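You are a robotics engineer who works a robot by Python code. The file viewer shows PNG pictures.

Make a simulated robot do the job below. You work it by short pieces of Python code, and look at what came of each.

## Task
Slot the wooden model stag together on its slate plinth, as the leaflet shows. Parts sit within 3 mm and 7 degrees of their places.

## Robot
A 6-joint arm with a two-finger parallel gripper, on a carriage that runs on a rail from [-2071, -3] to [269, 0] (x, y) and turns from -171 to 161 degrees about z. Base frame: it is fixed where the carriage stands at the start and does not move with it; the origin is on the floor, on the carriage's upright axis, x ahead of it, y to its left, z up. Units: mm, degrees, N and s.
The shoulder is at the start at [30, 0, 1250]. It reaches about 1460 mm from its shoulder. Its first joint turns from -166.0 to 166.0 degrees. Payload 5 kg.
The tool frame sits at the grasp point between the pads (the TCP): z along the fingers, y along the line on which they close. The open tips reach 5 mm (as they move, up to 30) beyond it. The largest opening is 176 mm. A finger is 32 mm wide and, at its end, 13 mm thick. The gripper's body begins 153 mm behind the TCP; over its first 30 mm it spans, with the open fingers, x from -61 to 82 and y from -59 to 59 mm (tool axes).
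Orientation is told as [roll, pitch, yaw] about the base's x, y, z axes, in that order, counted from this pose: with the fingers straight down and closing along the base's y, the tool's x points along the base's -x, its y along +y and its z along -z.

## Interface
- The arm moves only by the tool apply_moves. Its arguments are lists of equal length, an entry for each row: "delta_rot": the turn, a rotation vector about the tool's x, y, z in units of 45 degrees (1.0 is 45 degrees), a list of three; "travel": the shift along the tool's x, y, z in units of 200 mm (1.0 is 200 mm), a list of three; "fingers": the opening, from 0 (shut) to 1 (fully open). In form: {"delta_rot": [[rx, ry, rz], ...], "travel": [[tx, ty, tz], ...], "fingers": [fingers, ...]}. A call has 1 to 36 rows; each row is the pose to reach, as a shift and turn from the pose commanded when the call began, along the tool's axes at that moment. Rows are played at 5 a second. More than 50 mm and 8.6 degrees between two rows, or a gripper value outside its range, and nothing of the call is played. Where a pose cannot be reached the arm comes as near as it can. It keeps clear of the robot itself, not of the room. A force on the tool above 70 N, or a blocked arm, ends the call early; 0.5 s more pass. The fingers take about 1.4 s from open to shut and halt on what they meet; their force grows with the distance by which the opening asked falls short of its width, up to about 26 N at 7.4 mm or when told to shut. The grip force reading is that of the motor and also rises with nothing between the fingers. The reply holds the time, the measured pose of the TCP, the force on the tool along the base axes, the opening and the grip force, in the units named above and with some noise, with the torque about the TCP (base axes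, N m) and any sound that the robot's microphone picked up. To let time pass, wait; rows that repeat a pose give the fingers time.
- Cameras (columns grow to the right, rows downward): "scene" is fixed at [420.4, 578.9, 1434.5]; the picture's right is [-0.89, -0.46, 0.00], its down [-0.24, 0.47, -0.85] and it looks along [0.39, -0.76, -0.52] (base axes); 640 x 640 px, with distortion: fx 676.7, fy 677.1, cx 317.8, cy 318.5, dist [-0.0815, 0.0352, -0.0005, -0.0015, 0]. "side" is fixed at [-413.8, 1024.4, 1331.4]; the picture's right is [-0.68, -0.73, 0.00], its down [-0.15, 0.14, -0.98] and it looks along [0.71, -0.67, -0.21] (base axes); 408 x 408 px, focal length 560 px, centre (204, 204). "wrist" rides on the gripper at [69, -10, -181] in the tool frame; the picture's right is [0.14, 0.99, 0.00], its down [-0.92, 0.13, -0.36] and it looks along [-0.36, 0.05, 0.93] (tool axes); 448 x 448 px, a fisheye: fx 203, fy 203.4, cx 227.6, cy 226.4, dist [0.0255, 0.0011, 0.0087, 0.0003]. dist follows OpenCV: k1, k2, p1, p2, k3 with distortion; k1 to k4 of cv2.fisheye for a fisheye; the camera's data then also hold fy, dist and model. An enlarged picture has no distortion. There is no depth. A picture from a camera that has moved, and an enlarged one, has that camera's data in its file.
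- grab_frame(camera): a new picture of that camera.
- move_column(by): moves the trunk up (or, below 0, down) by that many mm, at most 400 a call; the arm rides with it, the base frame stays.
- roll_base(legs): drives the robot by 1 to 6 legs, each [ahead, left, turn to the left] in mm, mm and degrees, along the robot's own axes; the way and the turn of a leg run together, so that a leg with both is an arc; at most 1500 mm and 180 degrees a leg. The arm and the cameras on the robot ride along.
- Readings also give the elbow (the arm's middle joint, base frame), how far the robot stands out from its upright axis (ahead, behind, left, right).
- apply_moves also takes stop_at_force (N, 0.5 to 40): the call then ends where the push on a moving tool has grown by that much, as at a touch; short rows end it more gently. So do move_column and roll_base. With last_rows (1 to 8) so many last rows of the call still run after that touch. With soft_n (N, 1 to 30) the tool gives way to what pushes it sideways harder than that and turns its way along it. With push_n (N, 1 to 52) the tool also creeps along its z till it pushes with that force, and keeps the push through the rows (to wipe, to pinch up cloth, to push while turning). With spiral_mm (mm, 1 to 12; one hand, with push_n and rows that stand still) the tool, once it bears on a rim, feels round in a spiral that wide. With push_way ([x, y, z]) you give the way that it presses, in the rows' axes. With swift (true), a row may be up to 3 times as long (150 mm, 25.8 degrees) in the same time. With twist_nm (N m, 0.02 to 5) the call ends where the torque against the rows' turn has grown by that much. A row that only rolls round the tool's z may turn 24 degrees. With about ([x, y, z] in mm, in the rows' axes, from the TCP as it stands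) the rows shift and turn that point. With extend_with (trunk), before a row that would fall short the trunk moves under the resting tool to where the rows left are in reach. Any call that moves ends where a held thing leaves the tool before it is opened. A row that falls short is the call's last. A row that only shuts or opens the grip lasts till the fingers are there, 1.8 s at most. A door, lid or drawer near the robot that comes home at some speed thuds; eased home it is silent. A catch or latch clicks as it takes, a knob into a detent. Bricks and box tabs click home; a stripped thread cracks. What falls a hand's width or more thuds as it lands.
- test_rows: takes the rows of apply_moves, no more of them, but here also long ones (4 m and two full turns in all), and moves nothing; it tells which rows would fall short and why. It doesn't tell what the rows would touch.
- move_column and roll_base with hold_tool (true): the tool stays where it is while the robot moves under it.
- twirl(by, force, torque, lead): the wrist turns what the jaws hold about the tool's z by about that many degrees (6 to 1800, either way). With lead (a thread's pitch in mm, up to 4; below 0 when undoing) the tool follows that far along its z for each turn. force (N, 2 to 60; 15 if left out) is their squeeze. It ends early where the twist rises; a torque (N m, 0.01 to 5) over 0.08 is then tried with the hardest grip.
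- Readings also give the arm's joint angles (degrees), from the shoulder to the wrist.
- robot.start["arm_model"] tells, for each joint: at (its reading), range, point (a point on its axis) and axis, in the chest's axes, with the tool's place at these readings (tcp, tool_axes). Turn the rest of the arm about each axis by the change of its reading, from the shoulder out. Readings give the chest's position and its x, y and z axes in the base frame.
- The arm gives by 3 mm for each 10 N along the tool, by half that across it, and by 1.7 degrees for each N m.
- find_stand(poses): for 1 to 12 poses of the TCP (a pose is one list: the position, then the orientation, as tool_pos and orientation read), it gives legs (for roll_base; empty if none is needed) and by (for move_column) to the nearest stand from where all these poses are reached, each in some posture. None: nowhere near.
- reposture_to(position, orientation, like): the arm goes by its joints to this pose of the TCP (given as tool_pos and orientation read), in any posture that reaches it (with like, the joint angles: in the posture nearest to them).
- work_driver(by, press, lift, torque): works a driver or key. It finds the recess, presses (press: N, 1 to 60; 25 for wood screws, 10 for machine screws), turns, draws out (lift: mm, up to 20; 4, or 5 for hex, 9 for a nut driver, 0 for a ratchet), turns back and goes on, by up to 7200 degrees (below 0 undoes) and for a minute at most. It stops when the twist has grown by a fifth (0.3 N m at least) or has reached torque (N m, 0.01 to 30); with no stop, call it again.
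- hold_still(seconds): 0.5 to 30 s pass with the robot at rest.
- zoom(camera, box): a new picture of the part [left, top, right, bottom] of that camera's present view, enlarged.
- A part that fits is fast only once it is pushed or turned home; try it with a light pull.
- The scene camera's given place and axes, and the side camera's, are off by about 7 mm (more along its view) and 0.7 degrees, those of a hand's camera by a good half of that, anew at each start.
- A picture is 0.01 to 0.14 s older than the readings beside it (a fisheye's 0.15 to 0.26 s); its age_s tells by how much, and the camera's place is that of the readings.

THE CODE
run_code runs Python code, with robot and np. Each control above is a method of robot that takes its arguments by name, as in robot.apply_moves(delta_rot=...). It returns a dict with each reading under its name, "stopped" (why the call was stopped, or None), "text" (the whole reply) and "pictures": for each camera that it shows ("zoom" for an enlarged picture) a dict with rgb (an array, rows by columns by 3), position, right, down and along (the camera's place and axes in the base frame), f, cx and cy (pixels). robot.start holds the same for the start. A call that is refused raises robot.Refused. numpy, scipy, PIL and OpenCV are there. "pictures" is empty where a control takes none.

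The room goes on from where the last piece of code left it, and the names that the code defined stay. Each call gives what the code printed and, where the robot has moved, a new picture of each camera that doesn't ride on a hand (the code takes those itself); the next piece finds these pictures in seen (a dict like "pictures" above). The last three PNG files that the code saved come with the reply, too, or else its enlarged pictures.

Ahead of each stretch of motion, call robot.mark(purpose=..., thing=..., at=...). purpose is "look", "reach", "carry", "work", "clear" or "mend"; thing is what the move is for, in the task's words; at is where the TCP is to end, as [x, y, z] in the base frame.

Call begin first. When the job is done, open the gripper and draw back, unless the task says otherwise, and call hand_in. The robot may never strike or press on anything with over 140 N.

Request:
begin()

```text
The code runs in /workdir/runs/start0.
t: 0.0
tool_pos: [395.4, -543.6, 1117.4]
orientation: [0.0, 0.0, -0.1]
wrist_force: [0.3, -0.1, -0.1]
moment: [0.0, -0.03, 0.0]
gripper_width: 175.7
grasp_force: 0.0
joint angles: [56.1, 27.7, 0.0, 116.3, 0.0, 35.9, -56.1]
elbow: [221.3, -285.7, 1804.8]
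trunk travel left (down, up): [-217.0, 133.0]
robot x, y, heading: [0.3, 0.0, -0.1]
stands out: [499.0, 2301.0, 354.0, 664.0]
chest position: [0.3, -0.8, 1249.9]
chest axes: [[1.0, 0.0, 0.0], [0.0, 1.0, 0.0], [0.0, 0.0, 1.0]]
at 0 s; pictures: scene, side
```

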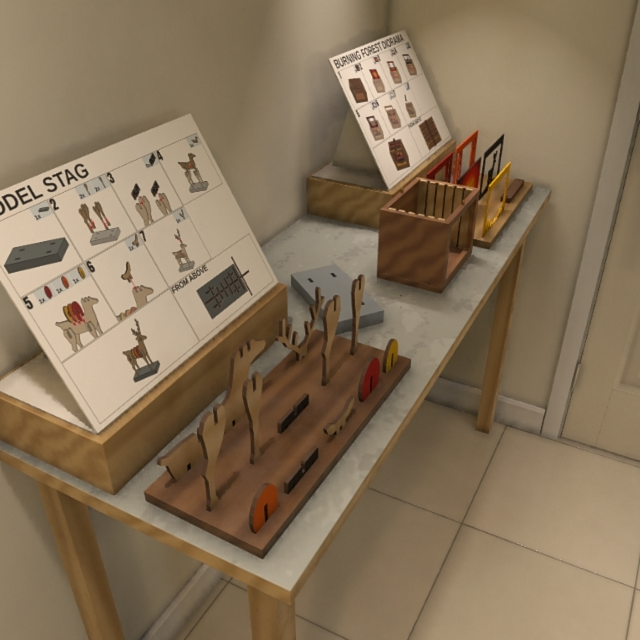

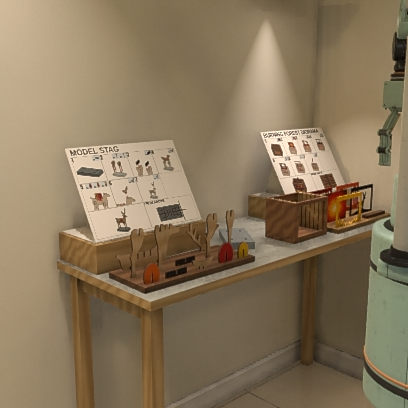

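```python
print(robot.start.keys())
print(robot.start['arm_model'])
from PIL import Image
def save(p,name):
    Image.fromarray(p['rgb']).save(name)
r=robot.zoom(camera='scene',box=[0,110,320,430])
p=r['pictures']['zoom'];print({k:v for k,v in p.items() if k!='rgb'},p['rgb'].shape)
save(p,'a.png')
r=robot.zoom(camera='side',box=[60,125,205,245]);save(r['pictures']['zoom'],'b.png')
r=robot.zoom(camera='scene',box=[130,260,430,560]);save(r['pictures']['zoom'],'c.png')
```

```text
dict_keys(['stopped', 'text', 't', 'tool_pos', 'orientation', 'wrist_force', 'moment', 'gripper_width', 'grasp_force', 'joint angles', 'elbow', 'trunk travel left (down, up)', 'robot x, y, heading', 'stands out', 'chest position', 'chest axes', 'pictures', 'arm_model'])
{'at': [56.14, 27.73, 0.0, 116.32, -0.01, 35.95, -56.13], 'range': [[-164.0, 164.0], [-84.0, 118.0], [0.0, 0.0], [2.0, 147.0], [-164.0, 164.0], [-115.0, 115.0], [-172.0, 172.0]], 'point': [[30.0, 0.0, -178.0], [30.0, 0.0, 0.0], [80.5, -75.3, 172.5], [220.6, -284.1, 554.0], [290.2, -387.7, 458.6], [394.8, -543.7, 199.6], [394.8, -543.7, 129.6]], 'axis': [[0.0, 0.0, -1.0], [0.8304, 0.5572, 0.0], [0.0, 0.0, 0.0], [0.8304, 0.5572, 0.0], [0.3271, -0.4875, -0.8095], [0.8303, 0.5573, -0.0001], [0.0, -0.0001, -1.0]], 'slides': [False, False, False, False, False, False, False], 'tcp': [394.8, -543.7, -133.4], 'tool_axes': [[-1.0, 0.0, 0.0], [0.0, 1.0, -0.0001], [0.0, -0.0001, -1.0]]}
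{'position': array([ 420.4,  578.9, 1434.5]), 'right': array([-0.8885, -0.4589,  0.    ]), 'down': array([-0.2407,  0.466 , -0.8514]), 'along': array([ 0.3907, -0.7565, -0.5244]), 'f': 1325.8, 'cx': 635.4, 'cy': 417.2, 'age_s': 0.076} (640, 640, 3)
at 0 s; pictures: a.png, b.png, c.png
```

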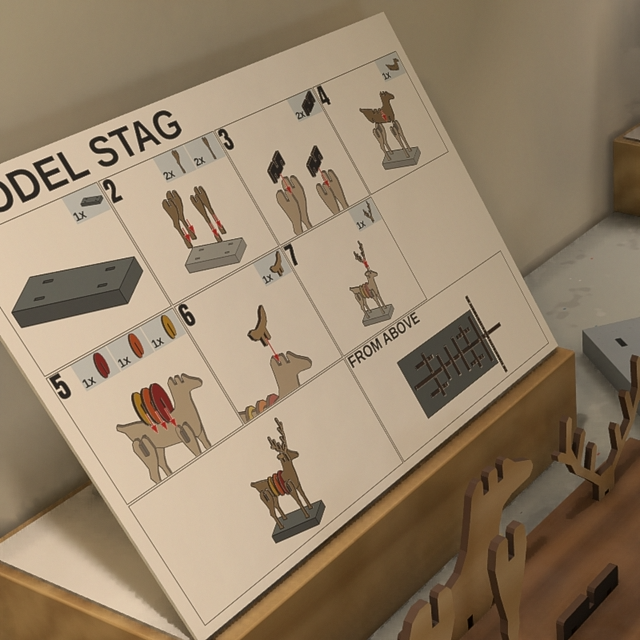

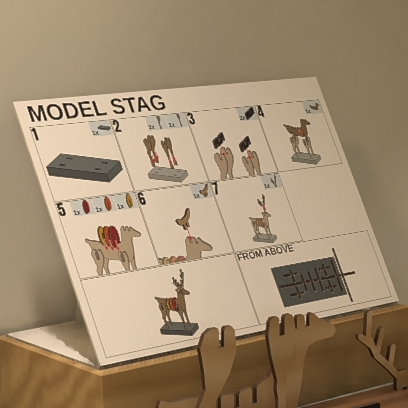

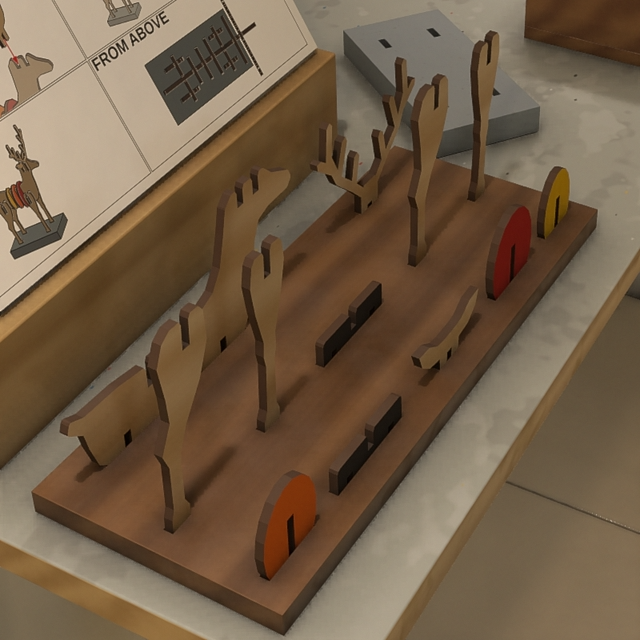

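```python
def Z(cam,box,name=None):
    p=robot.zoom(camera=cam,box=box)['pictures']['zoom']
    if name: save(p,name)
    return p
Z('scene',[0,185,110,295],'a.png');Z('scene',[50,160,150,260],'b.png');Z('scene',[110,130,220,240],'c.png');
```

```text
at 0 s; pictures: a.png, b.png, c.png
```

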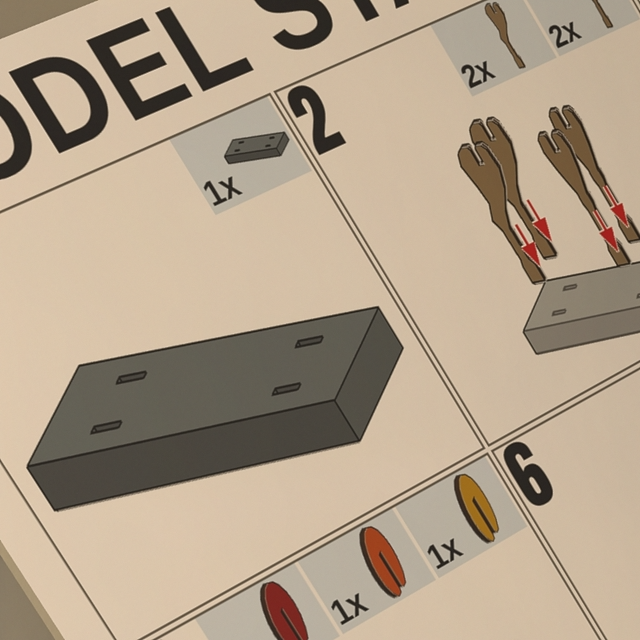

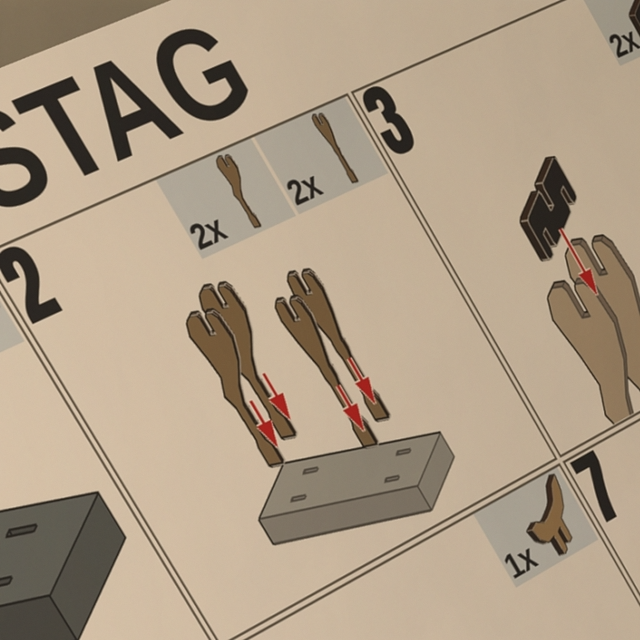

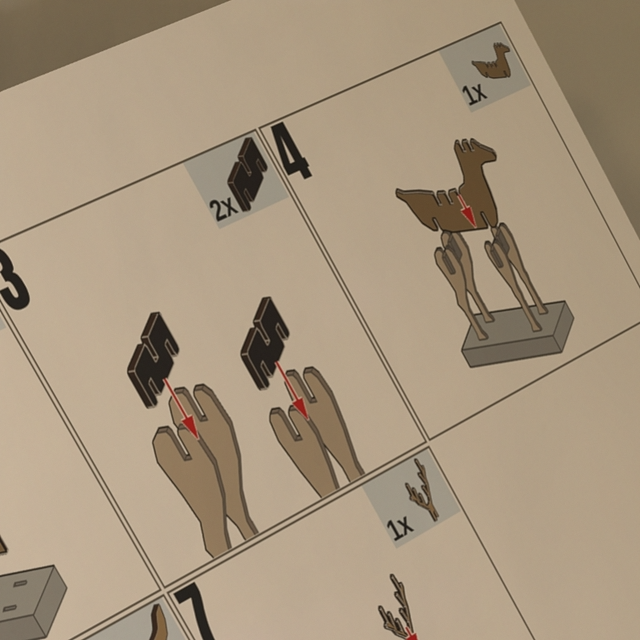

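```python
Z('scene',[20,255,125,360],'a.png');Z('scene',[100,215,210,325],'b.png');Z('scene',[165,235,270,340],'c.png');
```

```text
at 0 s; pictures: a.png, b.png, c.png
```

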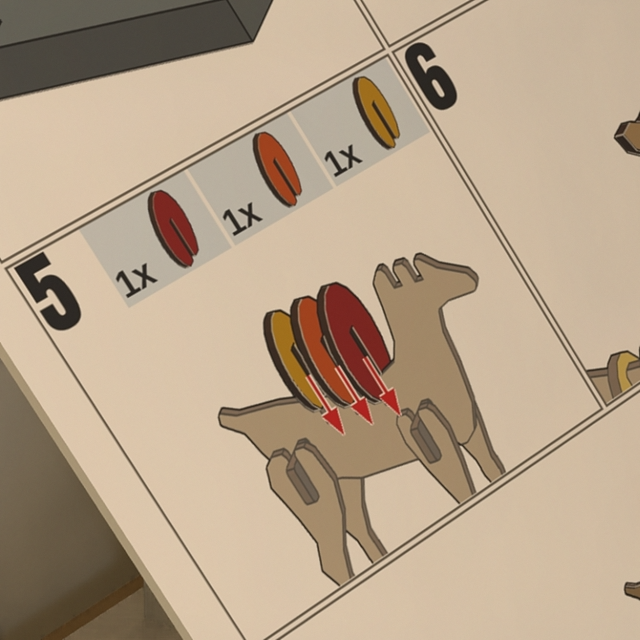

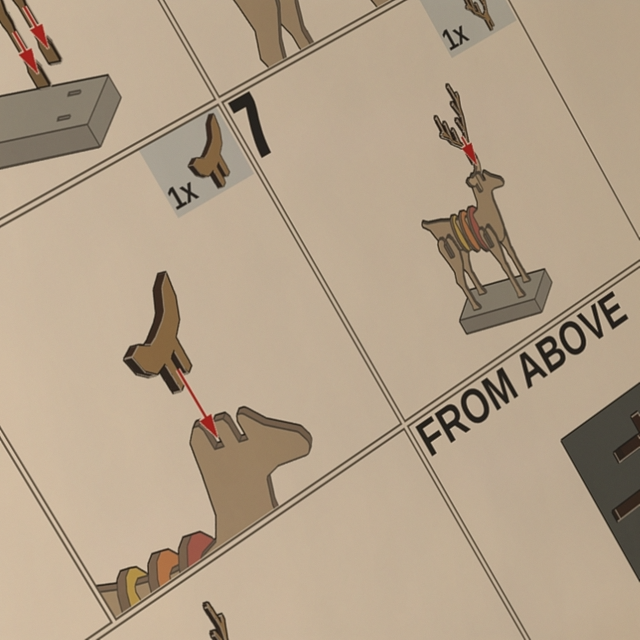

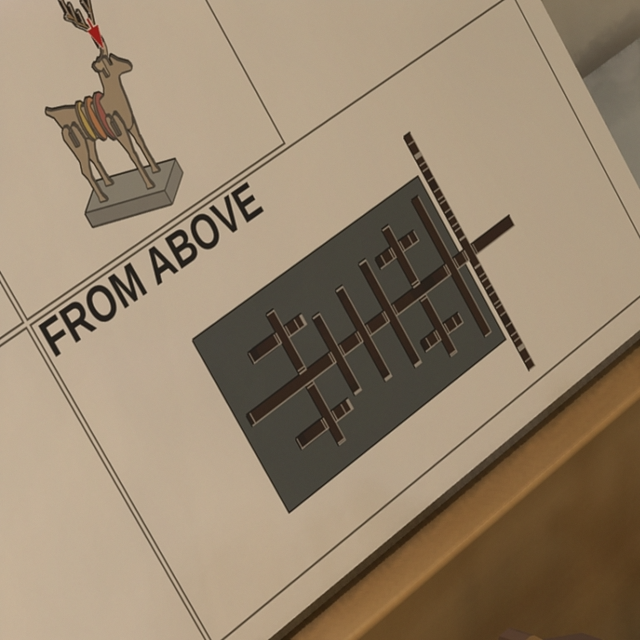

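```python
Z('scene',[280,250,390,360],'a.png');Z('scene',[150,400,260,510],'b.png');Z('scene',[200,320,310,430],'c.png');
```

```text
at 0 s; pictures: a.png, b.png, c.png
```

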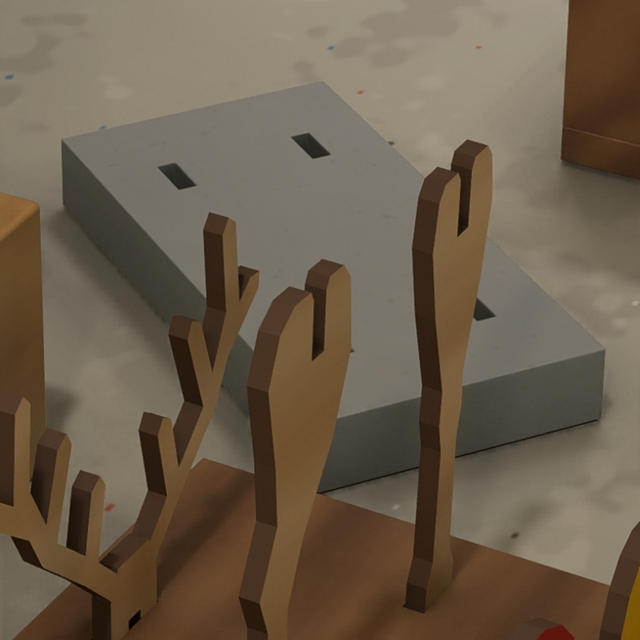

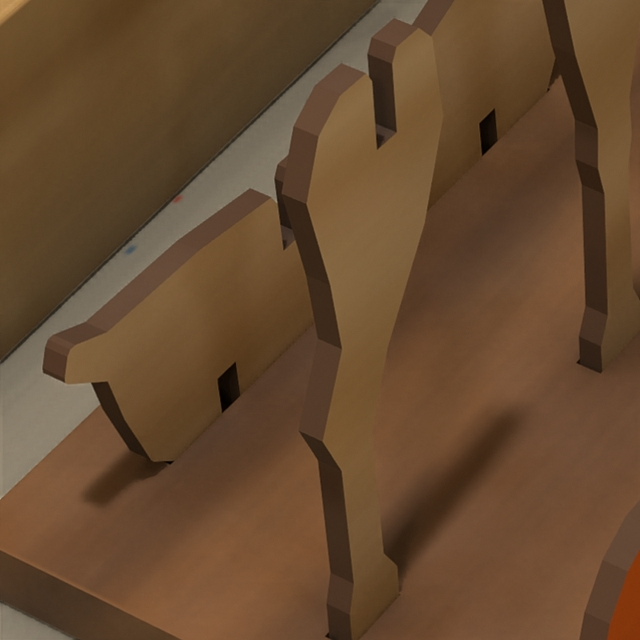

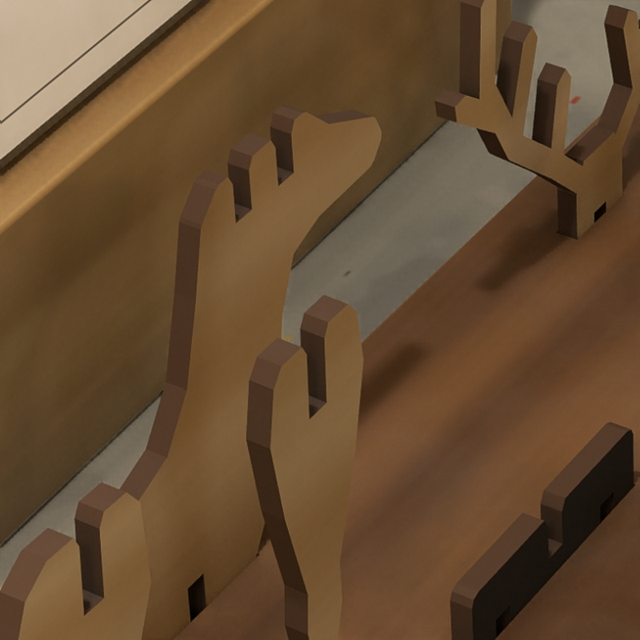

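```python
Z('side',[105,215,185,295],'a.png');Z('side',[150,205,230,285],'b.png');Z('side',[190,200,265,275],'c.png');
```

```text
at 0 s; pictures: a.png, b.png, c.png
```

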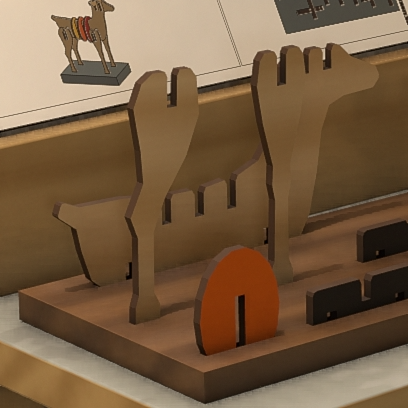

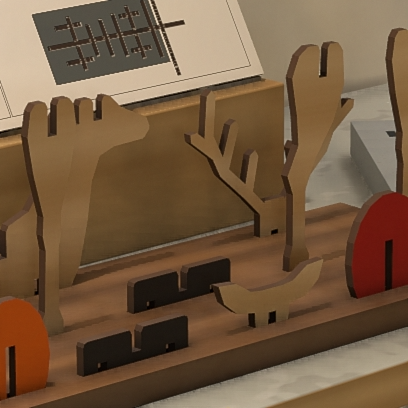

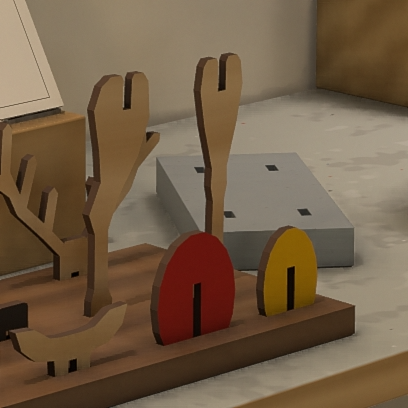

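```python
r=robot.grab_frame(camera='wrist');p=r['pictures']['wrist'];print({k:v for k,v in p.items() if k!='rgb'},p['rgb'].shape);save(p,'a.png')
print(r['text'])
print(r.keys())
p=Z('wrist',[120,120,330,330],'b.png');print({k:v for k,v in p.items() if k!='rgb'},p['rgb'].shape)
for c in ['scene','side']:
    print({k:v for k,v in robot.start['pictures'][c].items() if k!='rgb'})
Z('side',[340,60,408,180],'c.png');
```

```text
{'position': array([ 325.1, -552.8, 1296.5]), 'right': array([-1.384e-01,  9.904e-01, -9.000e-04]), 'down': array([0.9231, 0.1294, 0.3622]), 'along': array([ 0.3588,  0.0493, -0.9321]), 'f': 203.0, 'cx': 227.6, 'cy': 226.4, 'fy': 203.4, 'dist': array([0.0255, 0.0011, 0.0087, 0.0003]), 'model': 'fisheye', 'age_s': 0.189} (448, 448, 3)
taken
dict_keys(['stopped', 'text', 'taken', 'pictures'])
{'position': array([ 325.1, -552.8, 1296.5]), 'right': array([-1.384e-01,  9.904e-01, -9.000e-04]), 'down': array([0.9231, 0.1294, 0.3622]), 'along': array([ 0.3588,  0.0493, -0.9321]), 'f': 359.6, 'cx': 230.5, 'cy': 227.4, 'age_s': 0.189} (448, 448, 3)
{'position': array([ 420.4,  578.9, 1434.5]), 'right': array([-0.8885, -0.4589,  0.    ]), 'down': array([-0.2407,  0.466 , -0.8514]), 'along': array([ 0.3907, -0.7565, -0.5244]), 'f': 676.7, 'cx': 317.8, 'cy': 318.5, 'fy': 677.1, 'dist': array([-0.0815,  0.0352, -0.0005, -0.0015,  0.    ]), 'model': 'radial', 'age_s': 0.076}
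{'position': array([-413.8, 1024.4, 1331.4]), 'right': array([-0.6847, -0.7288,  0.    ]), 'down': array([-0.1521,  0.1429, -0.978 ]), 'along': array([ 0.7127, -0.6697, -0.2087]), 'f': 560.5, 'cx': 204.0, 'cy': 204.0, 'age_s': 0.079}
at 0 s; pictures: a.png, b.png, c.png
```

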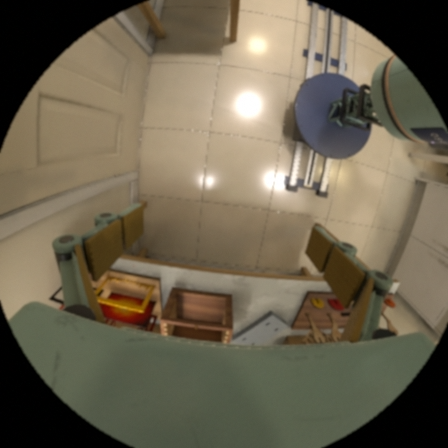

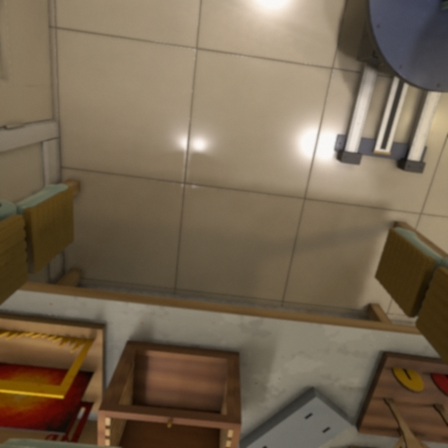

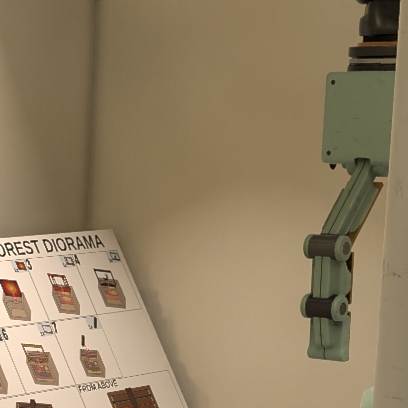

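```python
import cv2, pickle
from scipy.spatial.transform import Rotation as Rot
from scipy.optimize import least_squares
from PIL import ImageDraw
np.set_printoptions(precision=2,suppress=True,linewidth=160)
def camR(p): # columns right, down, along
    M=np.array([p['right'],p['down'],p['along']],float).T
    u,s,vt=np.linalg.svd(M);return u@vt
def ray(p,uv):
    d=camR(p)@np.array([(uv[0]-p['cx'])/p['f'],(uv[1]-p['cy'])/p['f'],1.]);return np.array(p['position'],float),d/np.linalg.norm(d)
def tri(rays):
    A=np.zeros((3,3));b=np.zeros(3)
    for o,d in rays:
        M=np.eye(3)-np.outer(d,d);A+=M;b+=M@o
    x=np.linalg.solve(A,b)
    return x,[float(np.linalg.norm(np.cross(x-o,d))) for o,d in rays]
S1=Z('scene',[280,250,390,360]);S2=Z('scene',[150,400,260,510]);S3=Z('scene',[200,320,310,430]);S0=Z('scene',[130,260,430,560])
D1=Z('side',[105,215,185,295]);D2=Z('side',[150,205,230,285]);D3=Z('side',[190,200,265,275])
pairs={'pl_farL':((S1,(62,140)),(D3,(156,157))),'pl_farR':((S1,(322,82)),(D3,(296,152))),'pl_nearR':((S1,(604,349)),(D3,(354,228))),'pl_nearRb':((S1,(601,418)),(D3,(354,265))),
'h1':((S1,(177,176)),(D3,(200,169))),'h2':((S1,(310,145)),(D3,(272,167))),
'rackNL':((S0,(33,492)),(D1,(19,291))),'rackNR':((S0,(285,615)),(D1,(205,372))),'rackFR':((S0,(598,210)),(D3,(355,306))),'rackFL':((S1,(204,459)),(D3,(146,243))),
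'leg4slot':((S1,(458,238)),(D3,(219,91))),'leg3slot':((S1,(313,360)),(D3,(124,110))),'leg1slot':((S2,(379,149)),(D1,(170,107))),'leg2slot':((S3,(310,419)),(D1,(280,84)))}
for k,v in pairs.items():
    x,e=tri([ray(*a) for a in v]);print(k,x,np.round(e,1))
```

```text
pl_farL [ 988.12 -384.48  827.81] [18.4 18.4]
pl_farR [ 928.96 -456.74  829.89] [17.7 17.7]
pl_nearR [ 782.71 -349.5   826.41] [15.8 15.8]
pl_nearRb [ 782.7  -350.27  802.24] [15.6 15.6]
h1 [ 943.01 -379.75  828.64] [17.7 17.7]
h2 [ 914.01 -417.33  829.02] [17.5 17.5]
rackNL [897.39 153.95 802.72] [13.7 13.7]
rackNR [715.28 163.04 806.66] [12. 12.]
rackFR [ 692.75 -248.52  816.79] [14.1 14.1]
rackFL [ 868.41 -255.9   816.34] [16. 16.]
leg4slot [ 772.06 -215.89  935.17] [13.8 13.8]
leg3slot [ 780.46 -148.48  933.1 ] [13.8 13.8]
leg1slot [798.47 120.58 925.59] [11.8 11.8]
leg2slot [789.59  51.82 928.67] [11.8 11.8]
at 0 s; pictures: 024_zoom.png, 025_zoom.png, 026_zoom.png
```

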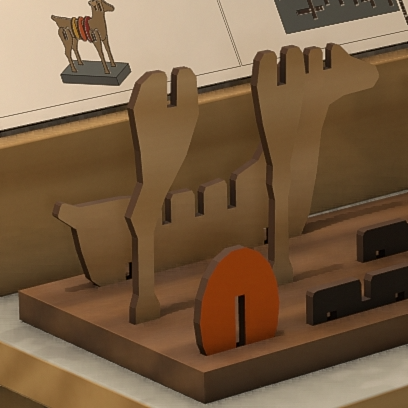

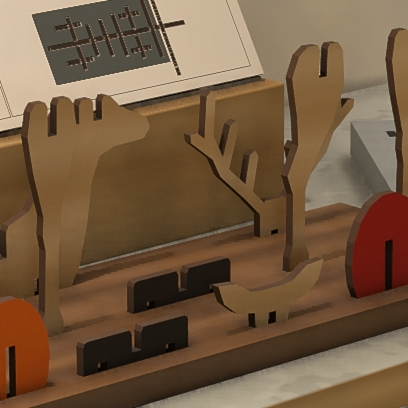

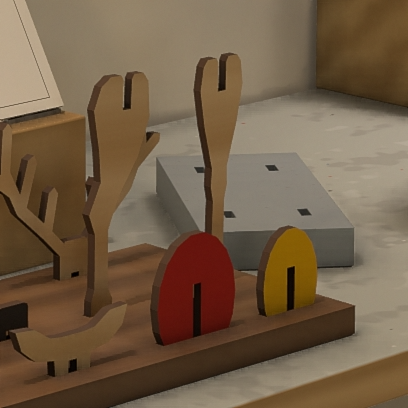

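```python
import time
FULL={c:{k:v for k,v in robot.start['pictures'][c].items() if k!='rgb'} for c in ['scene','side']}
SZ={'scene':640,'side':408,'wrist':448}
def fullpix(cam,dc):
    # dc: Nx3 directions in nominal camera axes -> pixel in raw picture
    dc=np.atleast_2d(dc)
    if cam=='wrist':
        r=np.hypot(dc[:,0],dc[:,1]);th=np.arctan2(r,dc[:,2]);k=[0.0255,0.0011,0.0087,0.0003]
        td=th*(1+k[0]*th**2+k[1]*th**4+k[2]*th**6+k[3]*th**8);s=td/np.maximum(r,1e-9)
        return np.c_[203*dc[:,0]*s+227.6,203.4*dc[:,1]*s+226.4]
    p=FULL[cam];x=dc[:,0]/dc[:,2];y=dc[:,1]/dc[:,2]
    if 'dist' in p:
        k1,k2,p1,p2,k3=p['dist'];r2=x*x+y*y;g=1+k1*r2+k2*r2*r2
        x,y=x*g+2*p1*x*y+p2*(r2+2*x*x),y*g+p1*(r2+2*y*y)+2*p2*x*y
    return np.c_[p['f']*x+p['cx'],p.get('fy',p['f'])*y+p['cy']]
t0=time.time()
p=Z('wrist',[225,285,300,360],'a.png');print({k:v for k,v in p.items() if k!='rgb'},time.time()-t0)
p=Z('wrist',[285,275,360,350],'b.png');print({k:v for k,v in p.items() if k!='rgb'})
p=Z('wrist',[290,210,400,320],'c.png');print({k:v for k,v in p.items() if k!='rgb'})
```

```text
{'position': array([ 325.1, -552.8, 1296.5]), 'right': array([-0.14,  0.99, -0.  ]), 'down': array([0.92, 0.13, 0.36]), 'along': array([ 0.36,  0.05, -0.93]), 'f': 895.3, 'cx': 37.1, 'cy': -265.0, 'age_s': 0.189} 1.015988826751709
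{'position': array([ 325.1, -552.8, 1296.5]), 'right': array([-0.14,  0.99, -0.  ]), 'down': array([0.92, 0.13, 0.36]), 'along': array([ 0.36,  0.05, -0.93]), 'f': 781.7, 'cx': -230.9, 'cy': -190.0, 'age_s': 0.189}
{'position': array([ 325.1, -552.8, 1296.5]), 'right': array([-0.14,  0.99, -0.  ]), 'down': array([0.92, 0.13, 0.36]), 'along': array([ 0.36,  0.05, -0.93]), 'f': 507.7, 'cx': -161.3, 'cy': 85.4, 'age_s': 0.189}
at 0 s; pictures: a.png, b.png, c.png
```

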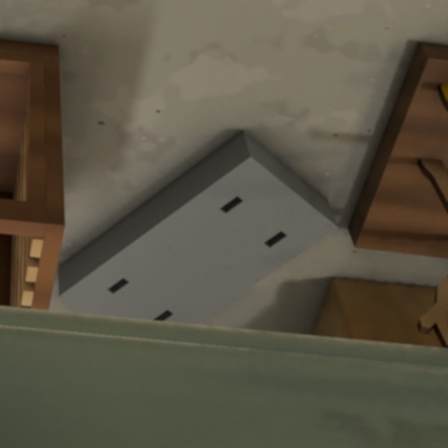

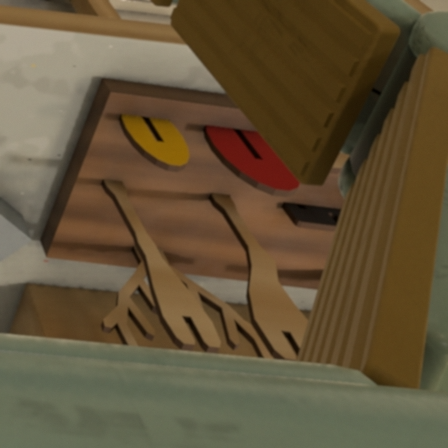

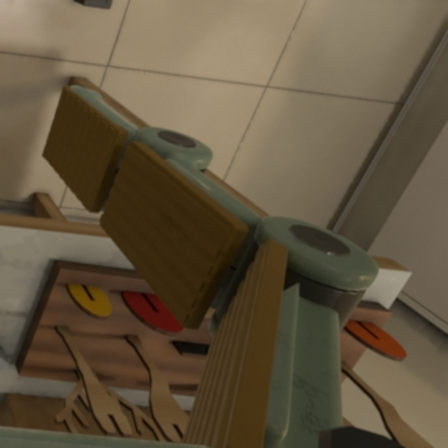

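```python
def tiles(cam,box,mag=6):
    s=int(np.ceil(SZ[cam]/mag));N=SZ[cam]
    def pos(a,b):
        a=max(0,a);b=min(N,b)
        if b-a<=s*0.9: return [int(np.clip(round((a+b-s)/2),0,N-s))]
        n=int(np.ceil((b-a-s*0.9)/(s*0.8)))+1
        return [int(np.clip(round(v),0,N-s)) for v in np.linspace(a-s*0.05,b-s*0.95,n)]
    return [robot.zoom(camera=cam,box=[x,y,x+s,y+s])['pictures']['zoom'] for y in pos(box[1],box[3]) for x in pos(box[0],box[2])]
def compose(T,Rv,f,cx,cy,W,H):
    # Rv: virtual cam axes in the camera's own axes
    out=np.zeros((H,W,3),np.float32);wt=np.zeros((H,W),np.float32)
    Kv=np.array([[f,0,cx],[0,f,cy],[0,0,1.]])
    for t in T:
        K=np.array([[t['f'],0,t['cx']-0.5],[0,t['f'],t['cy']-0.5],[0,0,1.]])
        Hm=K@Rv@np.linalg.inv(Kv);h,w=t['rgb'].shape[:2]
        yy,xx=np.mgrid[0:h,0:w];m=np.minimum(np.minimum(xx,w-1-xx),np.minimum(yy,h-1-yy)).astype(np.float32)**2
        im=cv2.warpPerspective(t['rgb'].astype(np.float32),Hm,(W,H),flags=cv2.INTER_CUBIC|cv2.WARP_INVERSE_MAP,borderMode=cv2.BORDER_REPLICATE)
        mm=cv2.warpPerspective(m,Hm,(W,H),flags=cv2.INTER_LINEAR|cv2.WARP_INVERSE_MAP)
        out+=im*mm[...,None];wt+=mm
    return np.clip(out/np.maximum(wt,1e-6)[...,None],0,255).astype(np.uint8)
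SHOT={}
def shot(name,cam,box,mag=6,rd=None):
    T=tiles(cam,box,mag)
    if name in SHOT: SHOT[name]['T']+=T
    else: SHOT[name]=dict(cam=cam,T=T,pos=np.array(T[0]['position'],float),R=camR(T[0]),rd=rd)
    return SHOT[name]
VIEW={}
def view(vn,sn,dc,f,W=900,H=900,up=None,gain=1.0,gamma=1.0):
    # virtual pinhole looking along dc (camera axes)
    z=np.array(dc,float);z/=np.linalg.norm(z)
    dn=np.array([0,1.,0]) if up is None else -np.array(up,float)
    x=np.cross(dn,z);x/=np.linalg.norm(x);y=np.cross(z,x);Rv=np.c_[x,y,z]
    im=compose(SHOT[sn]['T'],Rv,f,W/2,H/2,W,H)
    im=(np.clip((im/255.*gain),0,1)**gamma*255).astype(np.uint8)
    VIEW[vn]=dict(sn=sn,Rv=Rv,f=f,cx=W/2,cy=H/2,rgb=im);return VIEW[vn]
def vdir(vn,uv):
    v=VIEW[vn];d=v['Rv']@np.array([(uv[0]-v['cx'])/v['f'],(uv[1]-v['cy'])/v['f'],1.]);return d/np.linalg.norm(d)
def pdir(p,uv):
    d=np.array([(uv[0]+0.5-p['cx'])/p['f'],(uv[1]+0.5-p['cy'])/p['f'],1.]);return d/np.linalg.norm(d)
t0=time.time()
shot('S0','scene',[135,255,425,570]);shot('D0','side',[100,200,270,300]);shot('W0','wrist',[150,270,400,350],rd=robot.start)
shot('L0','scene',[0,110,290,435])
print(time.time()-t0)
save(view('S0a','S0',pdir(S1,(330,330)),4500,1000,900,gain=1.4),'a.png')
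save(view('D0a','D0',pdir(D3,(204,220)),6000,1000,900,gain=1.4),'b.png')
save(view('W0a','W0',[0.36,0.5,1],1700,1100,700,gain=1.4),'c.png')
```

```text
34.339672565460205
at 0 s; pictures: a.png, b.png, c.png
```

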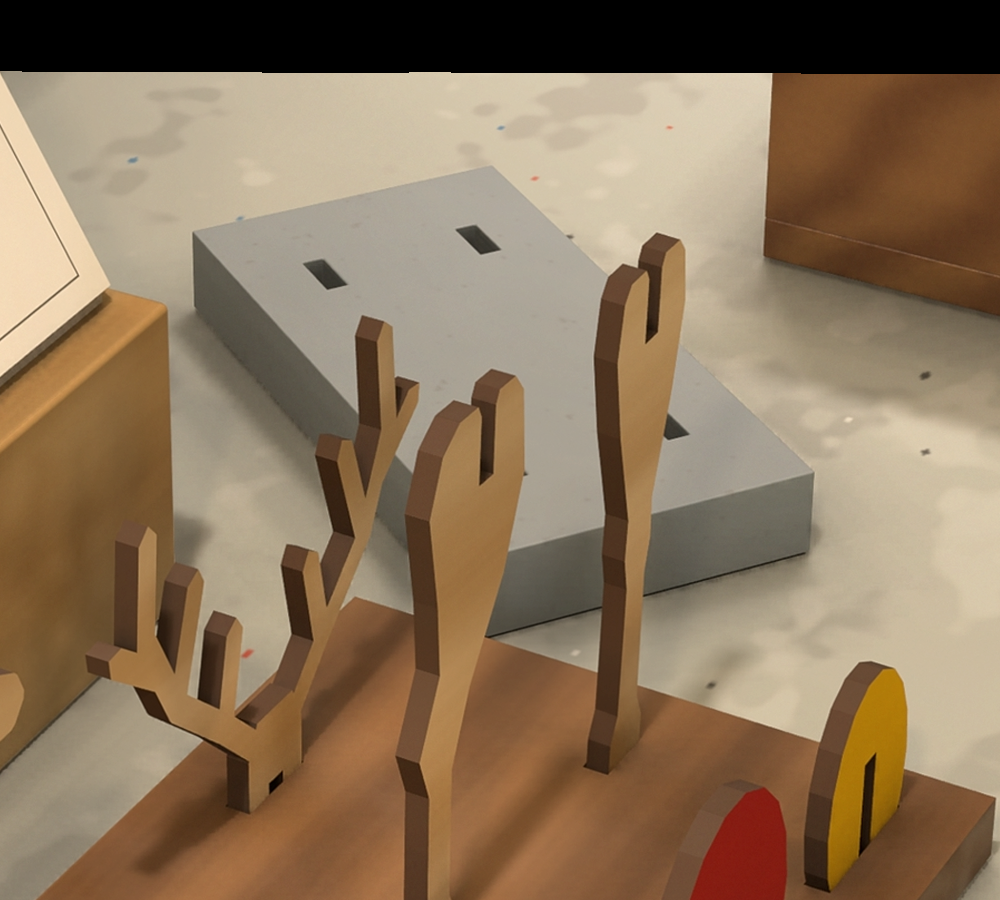

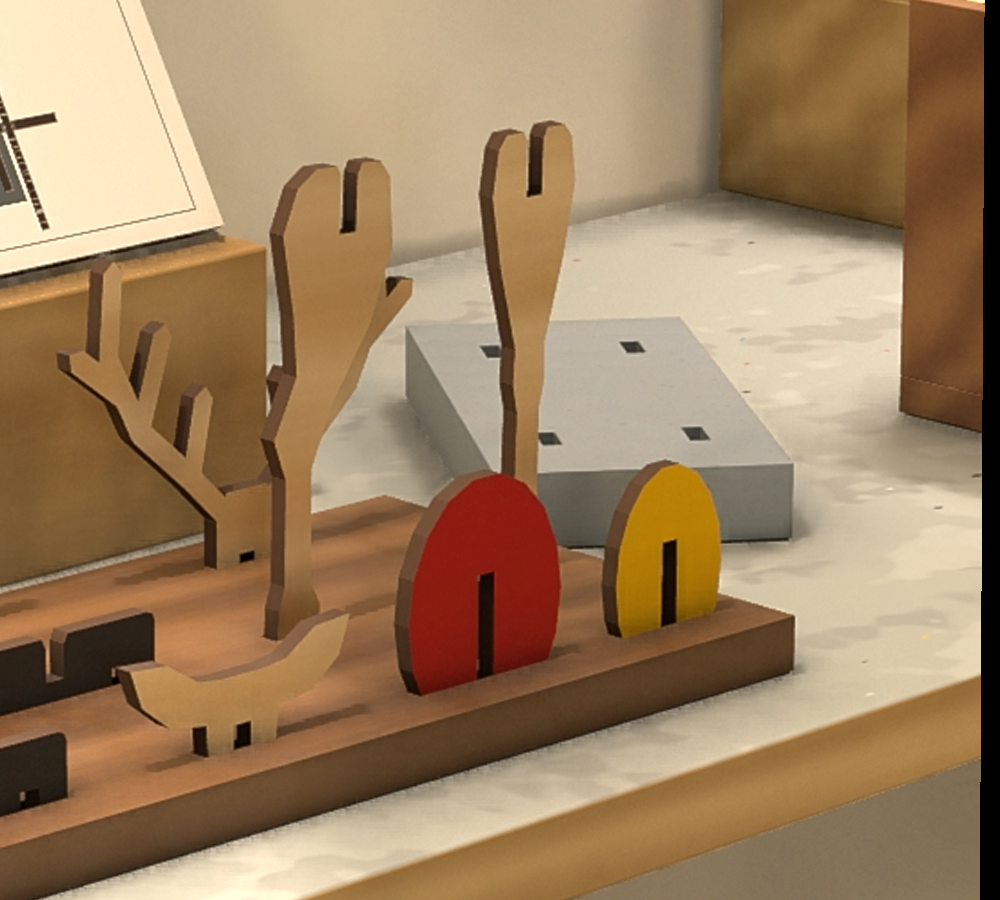

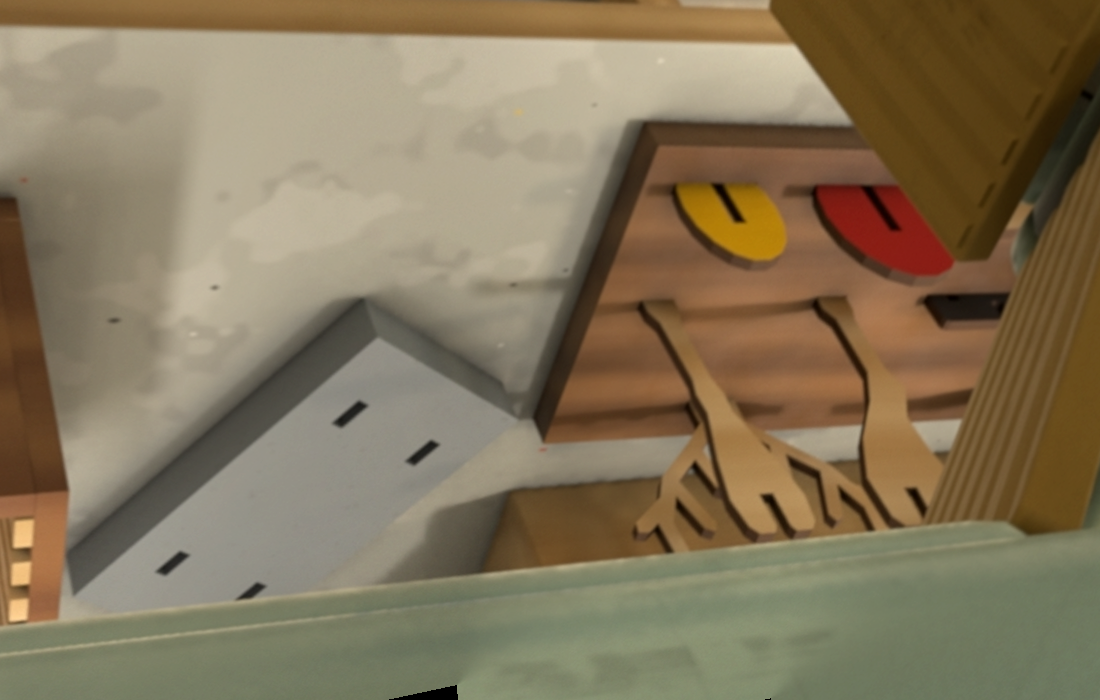

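```python
save(view('S0b','S0',pdir(S0,(200,470)),3800,1100,1000,gain=1.4),'a.png')
save(view('S0c','S0',pdir(S0,(420,320)),3800,1100,1000,gain=1.6),'b.png')
save(view('D0b','D0',pdir(D1,(260,220)),6000,1100,900,gain=1.4),'c.png')
```

```text
at 0 s; pictures: a.png, b.png, c.png
```

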